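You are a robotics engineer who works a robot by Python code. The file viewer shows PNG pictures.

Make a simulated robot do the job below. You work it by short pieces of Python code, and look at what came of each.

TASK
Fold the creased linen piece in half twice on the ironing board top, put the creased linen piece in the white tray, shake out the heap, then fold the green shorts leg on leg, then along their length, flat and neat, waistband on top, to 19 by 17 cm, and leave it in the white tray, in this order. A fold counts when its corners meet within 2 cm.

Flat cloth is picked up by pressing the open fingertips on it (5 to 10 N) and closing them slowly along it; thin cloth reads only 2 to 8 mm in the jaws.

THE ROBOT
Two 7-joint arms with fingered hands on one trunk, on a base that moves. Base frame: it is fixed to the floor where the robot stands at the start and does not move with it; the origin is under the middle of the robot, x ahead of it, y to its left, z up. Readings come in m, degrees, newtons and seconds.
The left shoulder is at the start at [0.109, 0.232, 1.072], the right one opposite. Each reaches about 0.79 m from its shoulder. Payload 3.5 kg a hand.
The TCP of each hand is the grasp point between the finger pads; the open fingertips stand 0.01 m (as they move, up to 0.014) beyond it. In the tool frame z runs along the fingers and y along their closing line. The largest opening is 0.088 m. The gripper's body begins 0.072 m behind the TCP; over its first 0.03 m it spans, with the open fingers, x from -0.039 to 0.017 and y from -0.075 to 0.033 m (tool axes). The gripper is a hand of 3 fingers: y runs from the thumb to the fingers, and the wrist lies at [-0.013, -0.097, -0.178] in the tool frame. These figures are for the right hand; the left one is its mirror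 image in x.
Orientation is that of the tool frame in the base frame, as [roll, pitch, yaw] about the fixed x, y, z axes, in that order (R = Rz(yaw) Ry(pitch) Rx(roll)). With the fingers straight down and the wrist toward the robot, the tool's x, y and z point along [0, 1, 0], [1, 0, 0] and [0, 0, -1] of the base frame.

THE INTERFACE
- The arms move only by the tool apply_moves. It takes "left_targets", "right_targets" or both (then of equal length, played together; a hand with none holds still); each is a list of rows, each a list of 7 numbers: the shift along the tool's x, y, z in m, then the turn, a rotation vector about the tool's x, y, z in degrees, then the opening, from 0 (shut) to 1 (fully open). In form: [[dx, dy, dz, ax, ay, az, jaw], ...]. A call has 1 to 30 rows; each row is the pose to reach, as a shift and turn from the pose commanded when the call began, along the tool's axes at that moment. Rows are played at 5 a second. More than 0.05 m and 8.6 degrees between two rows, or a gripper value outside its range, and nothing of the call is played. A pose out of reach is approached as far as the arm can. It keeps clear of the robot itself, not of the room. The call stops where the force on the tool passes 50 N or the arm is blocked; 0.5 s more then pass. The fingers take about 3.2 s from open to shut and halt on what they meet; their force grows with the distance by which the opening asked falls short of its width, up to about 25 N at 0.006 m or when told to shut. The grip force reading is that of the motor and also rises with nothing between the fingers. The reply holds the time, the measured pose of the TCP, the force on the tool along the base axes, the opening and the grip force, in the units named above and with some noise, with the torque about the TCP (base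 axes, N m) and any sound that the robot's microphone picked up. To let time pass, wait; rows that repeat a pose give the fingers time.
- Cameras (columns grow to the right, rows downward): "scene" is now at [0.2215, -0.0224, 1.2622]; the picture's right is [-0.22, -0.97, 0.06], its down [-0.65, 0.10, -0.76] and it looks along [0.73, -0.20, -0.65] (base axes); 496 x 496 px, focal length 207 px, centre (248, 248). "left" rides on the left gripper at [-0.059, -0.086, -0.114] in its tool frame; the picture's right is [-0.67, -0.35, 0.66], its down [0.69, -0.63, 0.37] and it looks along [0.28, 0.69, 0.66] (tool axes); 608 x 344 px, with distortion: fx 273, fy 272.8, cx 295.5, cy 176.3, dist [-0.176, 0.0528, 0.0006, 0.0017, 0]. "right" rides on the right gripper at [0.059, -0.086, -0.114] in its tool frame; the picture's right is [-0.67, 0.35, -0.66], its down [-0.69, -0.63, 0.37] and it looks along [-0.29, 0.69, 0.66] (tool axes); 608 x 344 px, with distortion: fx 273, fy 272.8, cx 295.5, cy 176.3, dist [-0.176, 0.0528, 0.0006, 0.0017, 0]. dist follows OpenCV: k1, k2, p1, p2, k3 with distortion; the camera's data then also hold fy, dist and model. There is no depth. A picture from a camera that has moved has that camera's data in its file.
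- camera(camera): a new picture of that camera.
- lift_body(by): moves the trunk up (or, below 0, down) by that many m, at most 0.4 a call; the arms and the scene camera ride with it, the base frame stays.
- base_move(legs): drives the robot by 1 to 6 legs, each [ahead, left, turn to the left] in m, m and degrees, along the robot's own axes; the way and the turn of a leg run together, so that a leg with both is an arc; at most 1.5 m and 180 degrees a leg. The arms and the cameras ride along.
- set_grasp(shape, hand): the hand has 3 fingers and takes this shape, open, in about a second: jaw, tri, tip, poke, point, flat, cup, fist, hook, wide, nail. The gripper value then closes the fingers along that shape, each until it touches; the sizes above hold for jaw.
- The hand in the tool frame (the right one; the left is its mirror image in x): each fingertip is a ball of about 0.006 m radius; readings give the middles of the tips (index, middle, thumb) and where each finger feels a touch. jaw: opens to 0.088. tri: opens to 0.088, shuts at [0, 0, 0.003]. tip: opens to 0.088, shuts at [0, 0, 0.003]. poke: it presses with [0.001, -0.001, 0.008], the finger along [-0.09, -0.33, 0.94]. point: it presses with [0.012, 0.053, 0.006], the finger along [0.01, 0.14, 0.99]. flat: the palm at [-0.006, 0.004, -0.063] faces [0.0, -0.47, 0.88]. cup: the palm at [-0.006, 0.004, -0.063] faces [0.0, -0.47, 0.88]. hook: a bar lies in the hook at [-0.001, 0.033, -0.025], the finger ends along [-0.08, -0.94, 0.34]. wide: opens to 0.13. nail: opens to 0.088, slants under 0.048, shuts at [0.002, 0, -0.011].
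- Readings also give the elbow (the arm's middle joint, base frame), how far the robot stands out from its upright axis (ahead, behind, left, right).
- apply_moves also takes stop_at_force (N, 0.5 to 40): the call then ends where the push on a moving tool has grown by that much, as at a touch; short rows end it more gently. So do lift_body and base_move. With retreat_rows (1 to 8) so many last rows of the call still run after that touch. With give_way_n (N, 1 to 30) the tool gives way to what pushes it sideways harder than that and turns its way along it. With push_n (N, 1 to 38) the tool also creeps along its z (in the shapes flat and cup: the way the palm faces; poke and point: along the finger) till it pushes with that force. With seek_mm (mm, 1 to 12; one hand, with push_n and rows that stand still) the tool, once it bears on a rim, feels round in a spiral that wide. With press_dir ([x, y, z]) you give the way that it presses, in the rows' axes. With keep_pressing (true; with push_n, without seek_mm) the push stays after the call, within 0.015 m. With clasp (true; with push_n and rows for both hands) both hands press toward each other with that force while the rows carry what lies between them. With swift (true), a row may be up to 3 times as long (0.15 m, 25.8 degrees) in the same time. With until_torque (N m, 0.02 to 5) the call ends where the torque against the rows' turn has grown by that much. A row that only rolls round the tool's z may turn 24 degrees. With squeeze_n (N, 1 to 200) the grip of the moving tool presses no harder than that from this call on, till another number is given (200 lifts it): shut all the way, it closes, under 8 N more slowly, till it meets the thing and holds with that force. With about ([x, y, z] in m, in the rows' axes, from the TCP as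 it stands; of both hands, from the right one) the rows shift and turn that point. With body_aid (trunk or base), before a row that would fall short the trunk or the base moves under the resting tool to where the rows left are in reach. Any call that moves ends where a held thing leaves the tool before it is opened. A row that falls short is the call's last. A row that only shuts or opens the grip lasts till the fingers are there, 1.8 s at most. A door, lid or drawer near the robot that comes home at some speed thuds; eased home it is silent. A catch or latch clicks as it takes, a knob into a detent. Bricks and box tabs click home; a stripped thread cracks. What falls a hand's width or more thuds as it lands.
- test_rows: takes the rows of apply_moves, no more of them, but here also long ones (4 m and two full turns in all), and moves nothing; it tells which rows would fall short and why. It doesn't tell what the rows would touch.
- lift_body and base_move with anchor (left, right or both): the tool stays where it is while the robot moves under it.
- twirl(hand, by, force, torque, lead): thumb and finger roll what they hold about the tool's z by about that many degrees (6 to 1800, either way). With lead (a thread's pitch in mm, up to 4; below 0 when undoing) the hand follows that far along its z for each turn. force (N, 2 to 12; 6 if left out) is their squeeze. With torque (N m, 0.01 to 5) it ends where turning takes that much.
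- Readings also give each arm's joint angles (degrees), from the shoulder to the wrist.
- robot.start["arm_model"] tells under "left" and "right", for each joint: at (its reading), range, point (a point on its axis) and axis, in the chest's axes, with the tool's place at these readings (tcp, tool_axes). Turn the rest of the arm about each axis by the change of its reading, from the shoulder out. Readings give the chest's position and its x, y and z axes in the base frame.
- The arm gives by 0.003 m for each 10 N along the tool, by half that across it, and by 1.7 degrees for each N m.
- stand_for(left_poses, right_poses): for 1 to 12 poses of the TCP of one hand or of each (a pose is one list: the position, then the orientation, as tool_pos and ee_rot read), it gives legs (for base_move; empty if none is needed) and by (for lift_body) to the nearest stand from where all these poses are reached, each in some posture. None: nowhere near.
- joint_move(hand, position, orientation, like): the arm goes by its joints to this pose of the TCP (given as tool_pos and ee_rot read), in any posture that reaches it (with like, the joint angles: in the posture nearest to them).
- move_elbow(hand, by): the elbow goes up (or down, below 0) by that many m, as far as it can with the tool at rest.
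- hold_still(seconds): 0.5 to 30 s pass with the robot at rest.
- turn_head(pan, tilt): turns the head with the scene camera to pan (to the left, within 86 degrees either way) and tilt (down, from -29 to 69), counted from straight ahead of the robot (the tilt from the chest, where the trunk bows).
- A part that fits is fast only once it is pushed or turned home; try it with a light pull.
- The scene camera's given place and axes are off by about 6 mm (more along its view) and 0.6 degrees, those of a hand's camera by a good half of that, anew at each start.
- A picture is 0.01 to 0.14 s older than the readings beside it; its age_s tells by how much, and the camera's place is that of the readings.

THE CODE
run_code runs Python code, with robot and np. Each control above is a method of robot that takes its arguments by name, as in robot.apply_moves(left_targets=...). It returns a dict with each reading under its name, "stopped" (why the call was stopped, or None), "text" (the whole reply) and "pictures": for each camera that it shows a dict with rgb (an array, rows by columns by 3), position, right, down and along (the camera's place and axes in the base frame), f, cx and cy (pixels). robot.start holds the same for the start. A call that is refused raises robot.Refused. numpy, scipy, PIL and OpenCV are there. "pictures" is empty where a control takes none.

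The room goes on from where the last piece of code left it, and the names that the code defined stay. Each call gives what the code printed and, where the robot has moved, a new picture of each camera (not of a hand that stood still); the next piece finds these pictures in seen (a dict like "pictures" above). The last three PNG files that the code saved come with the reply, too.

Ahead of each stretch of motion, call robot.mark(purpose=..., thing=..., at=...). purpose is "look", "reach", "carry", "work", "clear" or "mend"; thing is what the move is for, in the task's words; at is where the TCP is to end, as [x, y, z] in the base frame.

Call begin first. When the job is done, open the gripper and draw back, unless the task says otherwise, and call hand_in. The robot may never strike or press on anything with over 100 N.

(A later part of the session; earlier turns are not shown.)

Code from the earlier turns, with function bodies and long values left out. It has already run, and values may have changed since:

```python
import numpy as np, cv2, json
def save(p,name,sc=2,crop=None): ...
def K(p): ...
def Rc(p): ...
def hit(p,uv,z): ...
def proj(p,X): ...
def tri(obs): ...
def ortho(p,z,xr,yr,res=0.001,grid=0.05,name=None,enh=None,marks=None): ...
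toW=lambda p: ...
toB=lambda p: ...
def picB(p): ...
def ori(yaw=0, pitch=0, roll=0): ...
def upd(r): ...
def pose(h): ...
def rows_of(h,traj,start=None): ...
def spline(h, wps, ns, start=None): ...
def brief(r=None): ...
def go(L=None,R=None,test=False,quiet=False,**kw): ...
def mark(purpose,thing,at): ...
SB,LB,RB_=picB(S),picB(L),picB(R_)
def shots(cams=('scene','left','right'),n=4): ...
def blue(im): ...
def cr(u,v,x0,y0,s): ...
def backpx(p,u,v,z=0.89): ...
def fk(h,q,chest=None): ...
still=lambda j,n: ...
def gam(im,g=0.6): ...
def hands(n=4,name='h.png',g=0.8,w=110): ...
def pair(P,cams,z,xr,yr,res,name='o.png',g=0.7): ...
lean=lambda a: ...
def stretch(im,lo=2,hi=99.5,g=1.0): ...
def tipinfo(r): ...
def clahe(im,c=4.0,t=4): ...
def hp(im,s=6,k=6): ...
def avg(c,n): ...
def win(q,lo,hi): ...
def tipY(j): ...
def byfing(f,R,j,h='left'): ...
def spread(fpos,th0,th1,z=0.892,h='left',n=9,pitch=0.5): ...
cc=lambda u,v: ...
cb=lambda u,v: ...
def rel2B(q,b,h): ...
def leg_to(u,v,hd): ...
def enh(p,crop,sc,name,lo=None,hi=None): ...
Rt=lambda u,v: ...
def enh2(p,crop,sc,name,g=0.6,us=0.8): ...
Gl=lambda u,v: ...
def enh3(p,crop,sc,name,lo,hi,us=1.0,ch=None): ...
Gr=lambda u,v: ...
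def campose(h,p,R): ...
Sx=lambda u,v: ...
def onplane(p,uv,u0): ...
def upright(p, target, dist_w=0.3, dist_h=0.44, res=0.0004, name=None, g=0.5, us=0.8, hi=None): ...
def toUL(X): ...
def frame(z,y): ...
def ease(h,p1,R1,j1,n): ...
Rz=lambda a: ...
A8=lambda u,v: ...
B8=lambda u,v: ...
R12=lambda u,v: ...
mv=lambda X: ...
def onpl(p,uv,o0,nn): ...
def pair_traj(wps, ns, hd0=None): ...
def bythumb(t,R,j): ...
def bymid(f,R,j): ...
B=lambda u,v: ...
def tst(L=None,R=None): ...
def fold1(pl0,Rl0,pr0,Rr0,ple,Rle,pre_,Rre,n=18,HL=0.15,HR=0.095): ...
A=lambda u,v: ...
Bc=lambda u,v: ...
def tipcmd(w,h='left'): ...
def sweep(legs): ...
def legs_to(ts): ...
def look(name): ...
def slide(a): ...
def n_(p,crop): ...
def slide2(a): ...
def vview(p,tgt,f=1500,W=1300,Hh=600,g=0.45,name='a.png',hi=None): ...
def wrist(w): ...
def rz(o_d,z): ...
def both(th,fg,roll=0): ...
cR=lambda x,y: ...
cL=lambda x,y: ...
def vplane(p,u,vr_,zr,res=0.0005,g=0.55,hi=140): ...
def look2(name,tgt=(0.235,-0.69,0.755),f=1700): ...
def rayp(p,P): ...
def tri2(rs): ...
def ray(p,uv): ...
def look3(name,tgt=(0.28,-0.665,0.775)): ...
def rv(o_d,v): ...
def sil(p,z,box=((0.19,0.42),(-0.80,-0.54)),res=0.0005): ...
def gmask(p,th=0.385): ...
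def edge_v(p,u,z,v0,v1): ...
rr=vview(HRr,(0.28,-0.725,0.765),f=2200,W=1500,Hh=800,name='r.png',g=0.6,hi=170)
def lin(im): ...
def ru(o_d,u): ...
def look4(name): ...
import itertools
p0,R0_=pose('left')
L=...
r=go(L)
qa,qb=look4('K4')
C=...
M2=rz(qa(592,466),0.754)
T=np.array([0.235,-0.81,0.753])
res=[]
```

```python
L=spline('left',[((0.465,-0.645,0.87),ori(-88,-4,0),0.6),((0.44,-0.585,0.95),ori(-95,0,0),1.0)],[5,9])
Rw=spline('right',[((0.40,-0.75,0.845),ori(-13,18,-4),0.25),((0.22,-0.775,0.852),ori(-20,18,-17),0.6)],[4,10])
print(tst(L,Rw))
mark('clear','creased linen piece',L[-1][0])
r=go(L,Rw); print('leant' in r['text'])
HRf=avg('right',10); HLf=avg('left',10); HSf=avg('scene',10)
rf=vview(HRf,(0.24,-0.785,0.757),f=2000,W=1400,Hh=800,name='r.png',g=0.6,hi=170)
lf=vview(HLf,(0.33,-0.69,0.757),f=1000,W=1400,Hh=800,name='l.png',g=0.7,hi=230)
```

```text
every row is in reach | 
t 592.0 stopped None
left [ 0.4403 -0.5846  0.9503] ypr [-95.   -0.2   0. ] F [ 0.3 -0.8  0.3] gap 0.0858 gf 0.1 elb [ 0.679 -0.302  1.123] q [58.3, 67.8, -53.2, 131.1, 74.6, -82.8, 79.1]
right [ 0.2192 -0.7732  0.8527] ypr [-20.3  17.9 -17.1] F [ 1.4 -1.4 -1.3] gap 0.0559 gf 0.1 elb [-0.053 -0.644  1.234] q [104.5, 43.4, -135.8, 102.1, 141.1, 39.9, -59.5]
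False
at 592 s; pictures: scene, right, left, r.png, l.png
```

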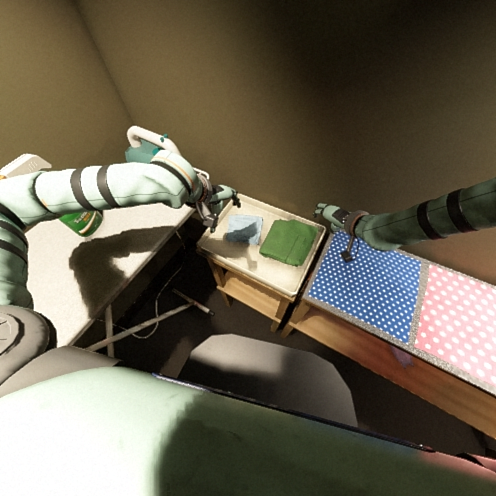

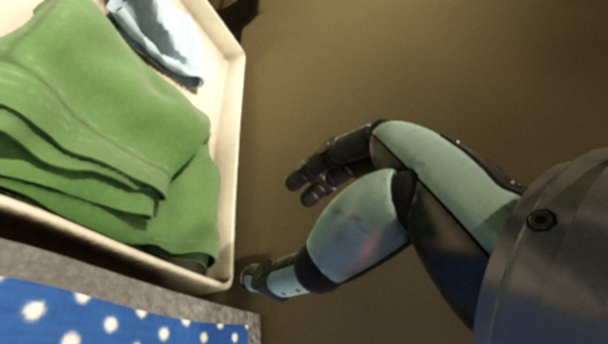

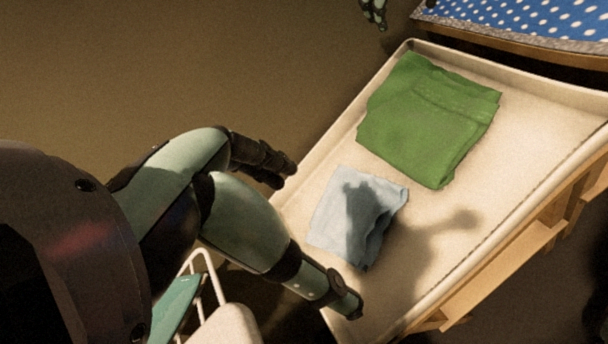

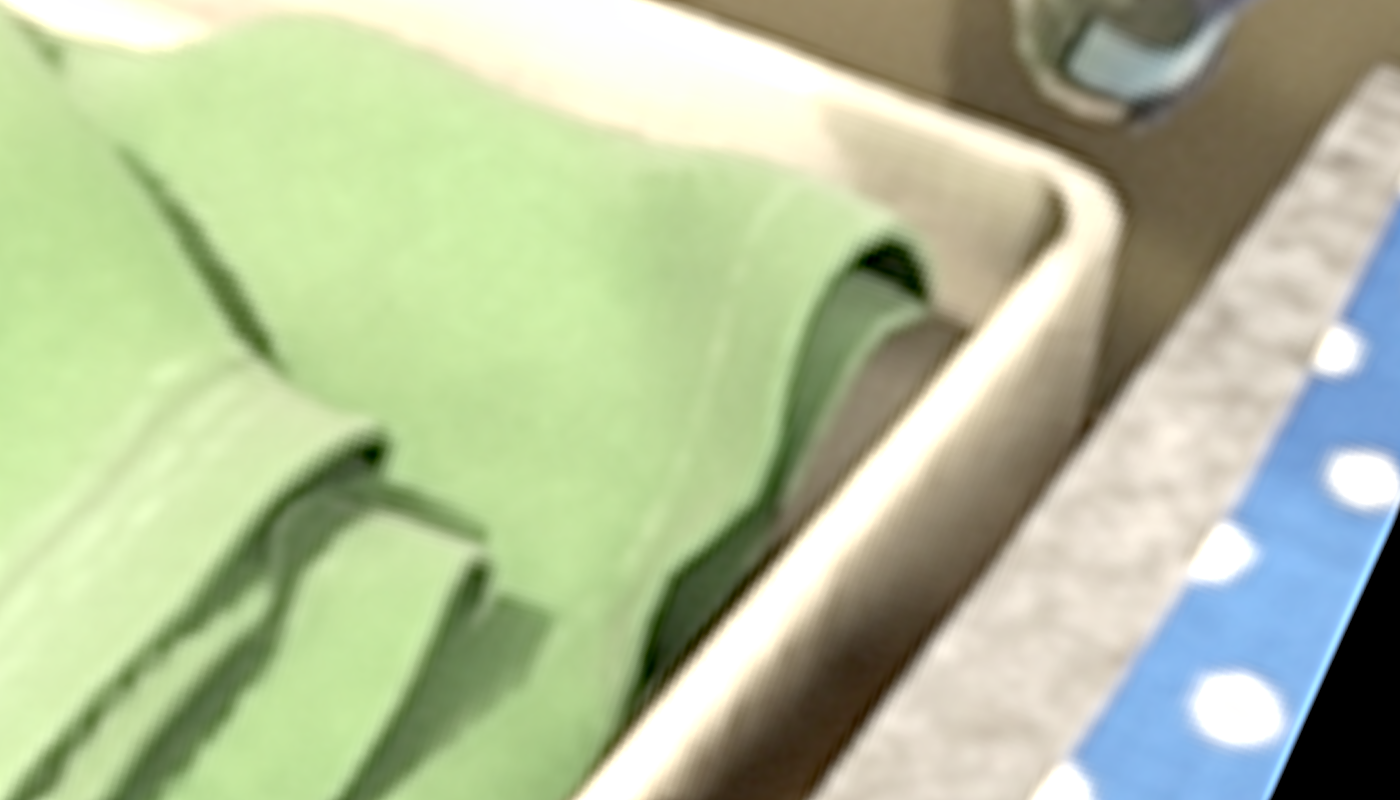

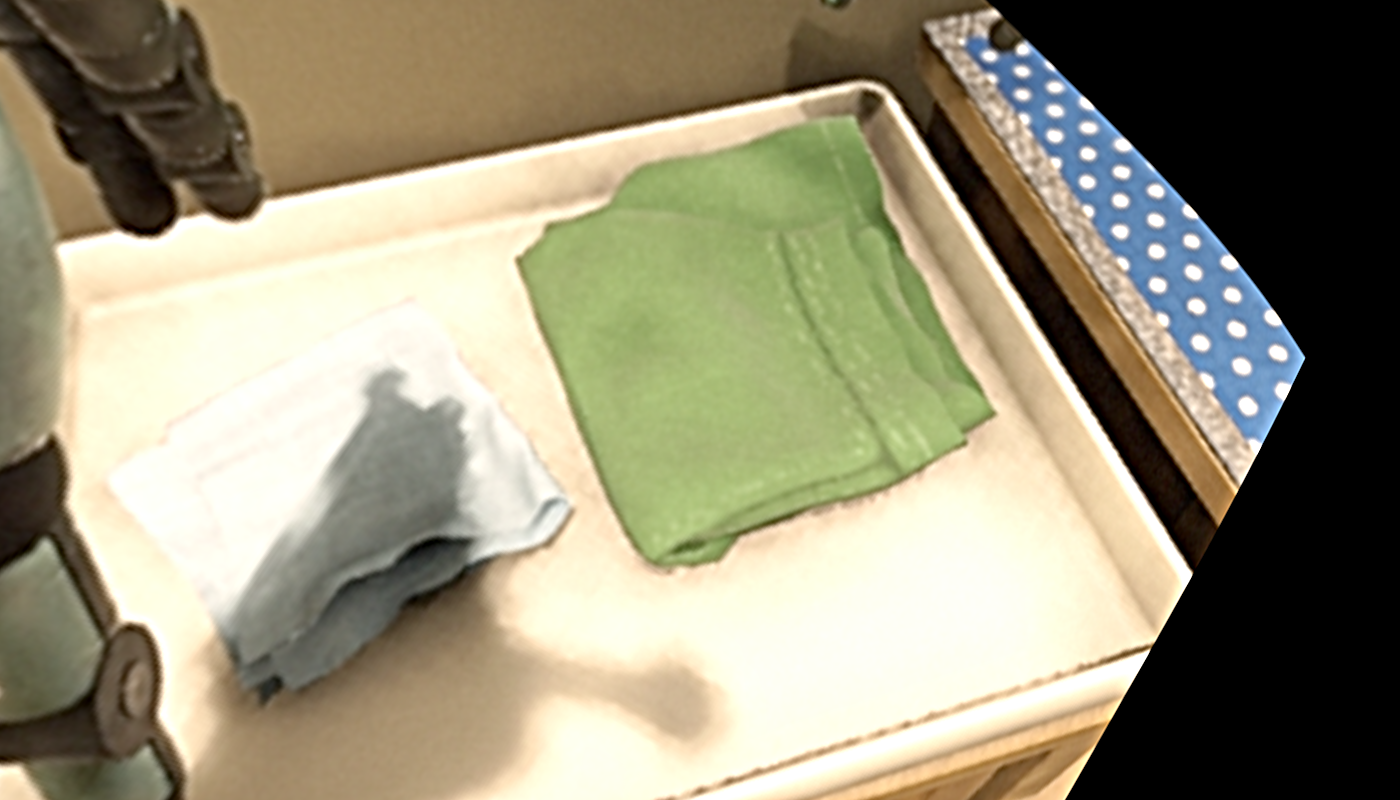

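```python
X=tri2([rf(928,305),rr(1382,528)]); print('upper outer',X, tri2([rf(928,305),lf(855,117)]))
for xy in [(915,318),(880,342),(850,390),(820,445),(790,505)]: print(xy,rz(rf(*xy),0.749))
print('waist',tri2([rf(388,455),rr(940,450)]),tri2([rf(490,575),rr(962,548)]))
print('bandtop',tri2([rf(300,480),rr(850,452)]))
a=ortho(HLf,0.757,(0.19,0.58),(-0.85,-0.53),res=0.0005,grid=0.02,enh=gam); b=ortho(HSf,0.757,(0.19,0.58),(-0.85,-0.53),res=0.0005,grid=0.02,enh=gam)
save(np.hstack([a,b]),'o.png',1)
S0=SB if 'rgb' in SB else SB['scene']
a=ortho(S0,0.776,(0.15,0.62),(-0.88,-0.50),res=0.0008,grid=0.04,enh=gam); b=ortho(HSf,0.776,(0.15,0.62),(-0.88,-0.50),res=0.0008,grid=0.04,enh=gam)
save(np.hstack([a,b]),'a.png',1)
vview(HRf,(0.24,-0.80,0.753),f=4000,W=1200,Hh=800,name='r.png',g=0.5,hi=80)
```

```text
upper outer (array([ 0.2242, -0.8077,  0.7646]), [0.0014, 0.0014]) (array([ 0.2232, -0.8069,  0.7655]), [0.0014, 0.0014])
(915, 318) [ 0.231 -0.819  0.749]
(880, 342) [ 0.233 -0.813  0.749]
(850, 390) [ 0.231 -0.803  0.749]
(820, 445) [ 0.229 -0.794  0.749]
(790, 505) [ 0.227 -0.784  0.749]
waist (array([ 0.251 , -0.7471,  0.7731]), [0.0002, 0.0002]) (array([ 0.2388, -0.7469,  0.7637]), [0.0, 0.0])
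bandtop (array([ 0.2481, -0.7328,  0.7805]), [0.0023, 0.0023])
at 592 s; pictures: o.png, a.png, r.png
```

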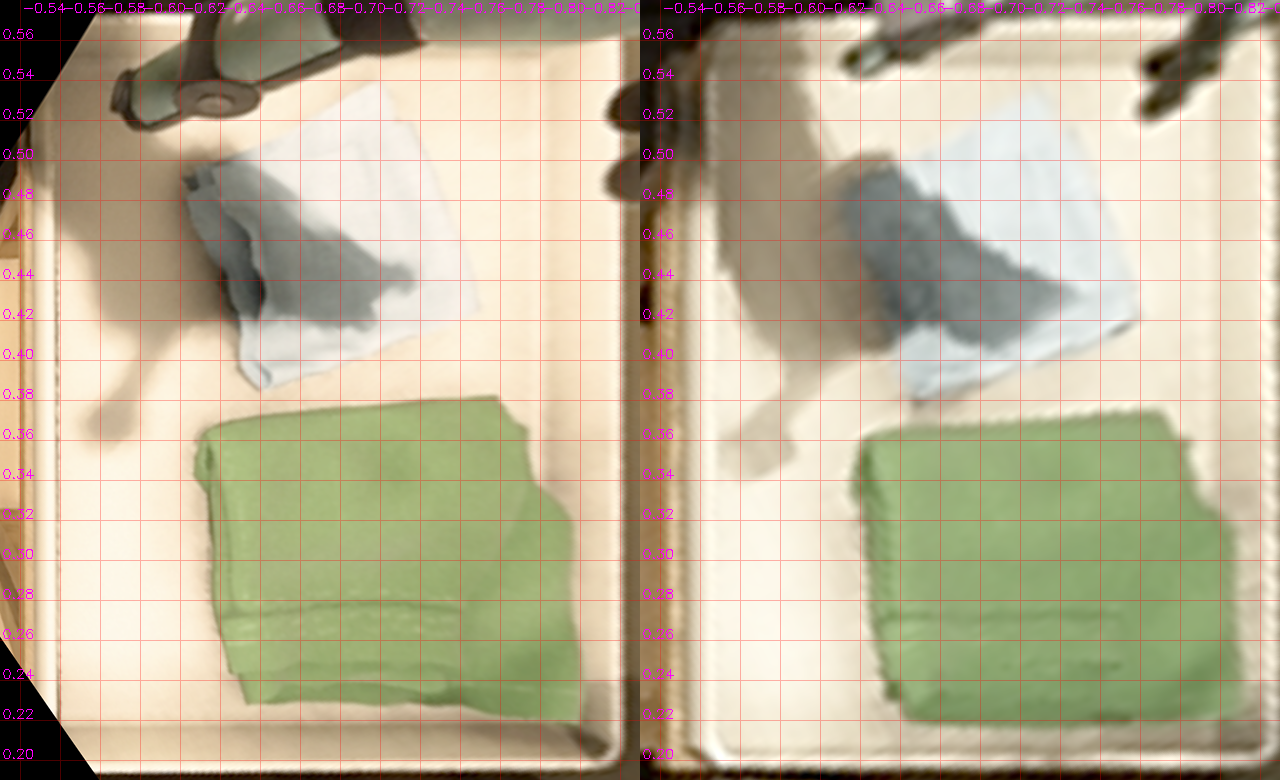

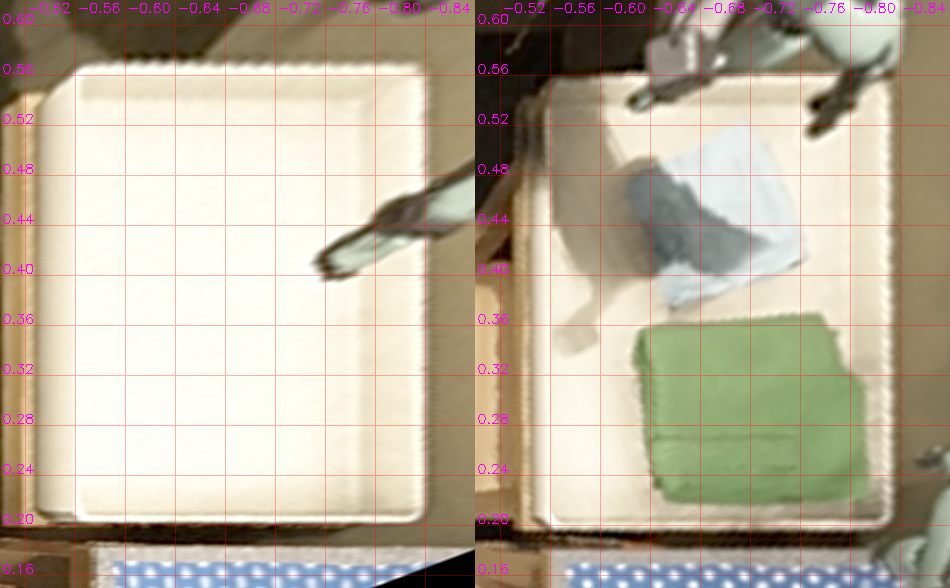

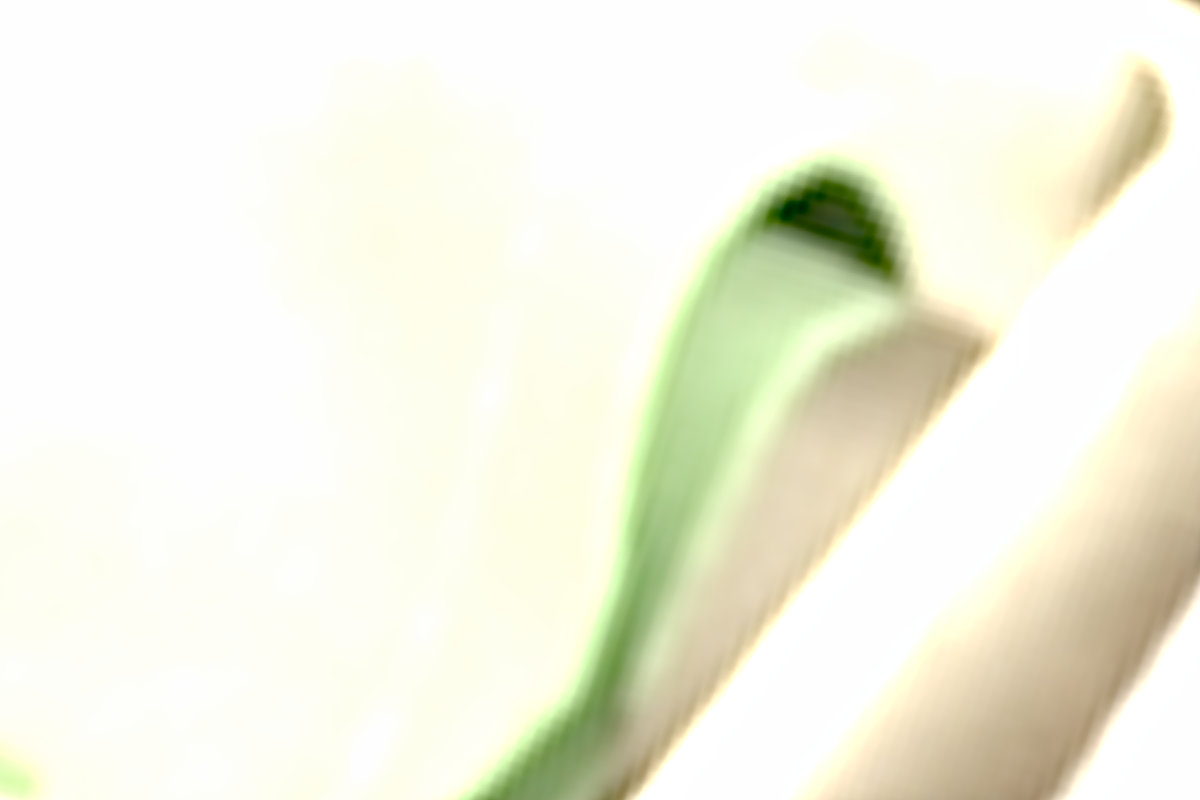

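```python
Rw=ease('right',(0.09,-0.67,0.96),ori(-18,10,-5),1.0,9)
print(tst(R=Rw))
mark('clear','green shorts',Rw[-1][0])
r=go(R=Rw); print('leant' in r['text'])
HSf=avg('scene',8); HLf=avg('left',6)
a=ortho(S0,0.885,(0.55,1.0),(-0.85,-0.25),res=0.001,grid=0.05,enh=gam); b=ortho(H50['scene'],0.885,(0.55,1.0),(-0.85,-0.25),res=0.001,grid=0.05,enh=gam)
save(np.hstack([a,b]),'a.png',1)
enh2(HSf,(190,180,330,300),8,'s.png',0.7,0.8)
c,m=sil(HSf,0.759,box=((0.19,0.42),(-0.85,-0.59))); print(cv2.minAreaRect((c*1000).astype(np.float32)))
```

```text
every row is in reach | 
t 594.8 stopped None
left [ 0.4394 -0.5847  0.9504] ypr [-95.   -0.2   0. ] F [-0.2 -0.7 -0.3] gap 0.0858 gf 0.0 elb [ 0.679 -0.302  1.123] q [58.2, 67.7, -53.2, 130.8, 74.6, -82.7, 78.9]
right [ 0.0897 -0.67    0.9581] ypr [-17.9  10.2  -5.1] F [-0.4 -0.5 -0.1] gap 0.0804 gf 0.1 elb [-0.222 -0.555  1.321] q [127.2, 80.8, -146.7, 131.9, 163.1, 10.0, -77.0]
False
((292.0553283691406, -731.6244506835938), (152.76617431640625, 184.94859313964844), 2.815556764602661)
at 600 s; pictures: scene, right, a.png, s.png
```

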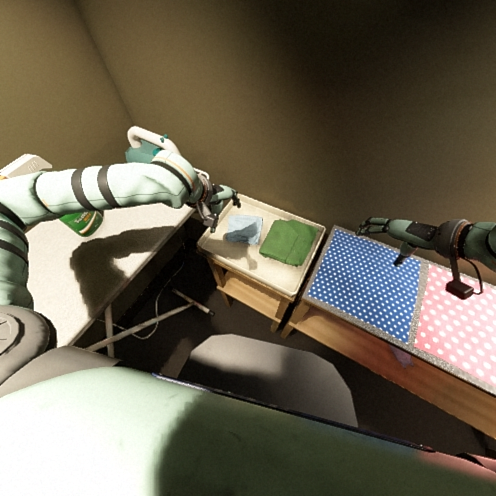

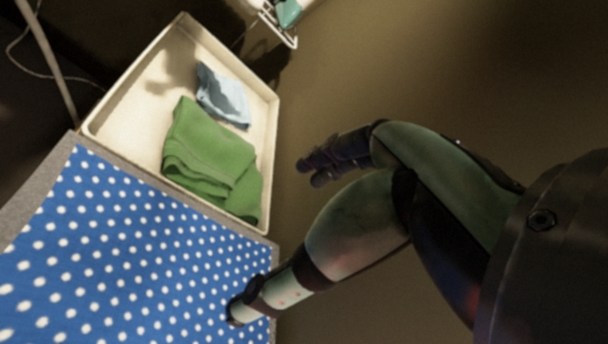

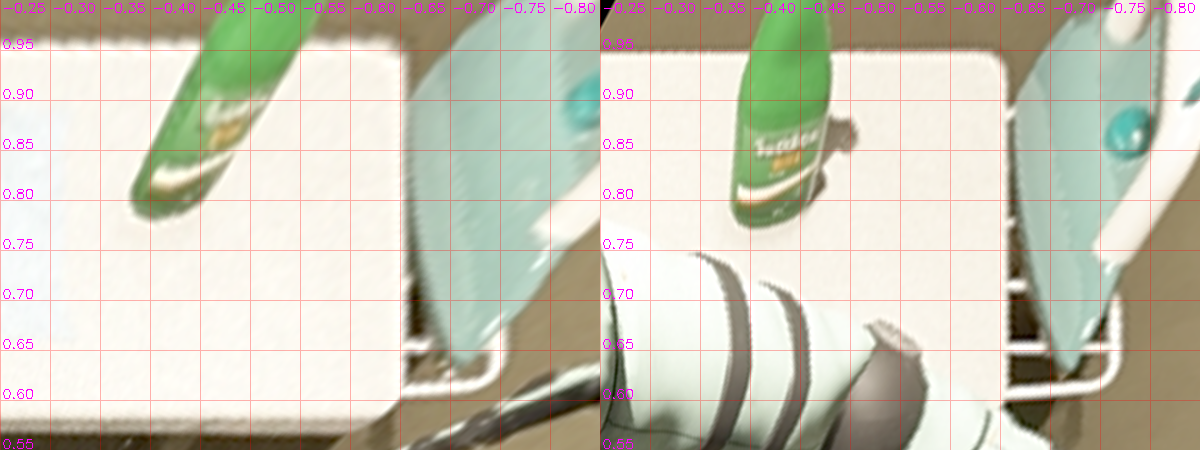

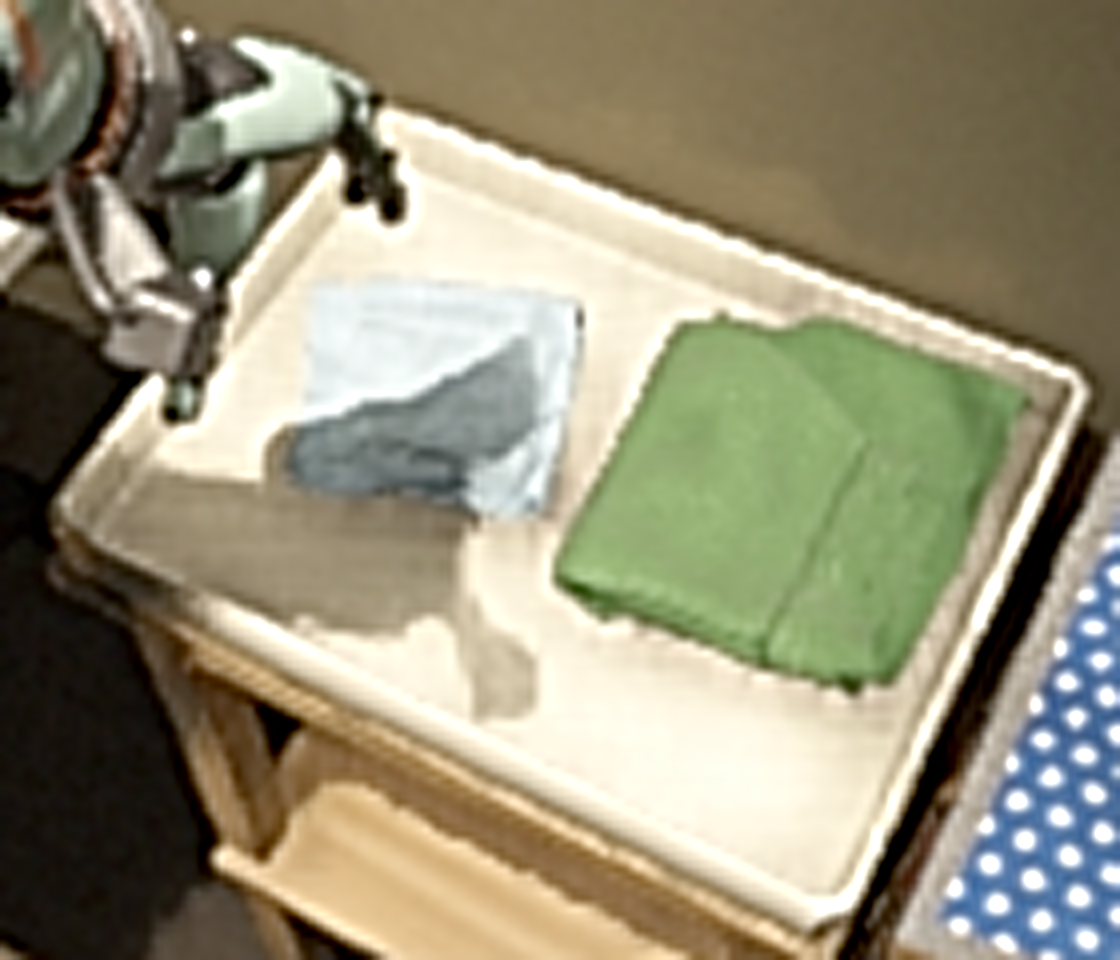

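Request:
hand_in()

```text
Handed in.
```

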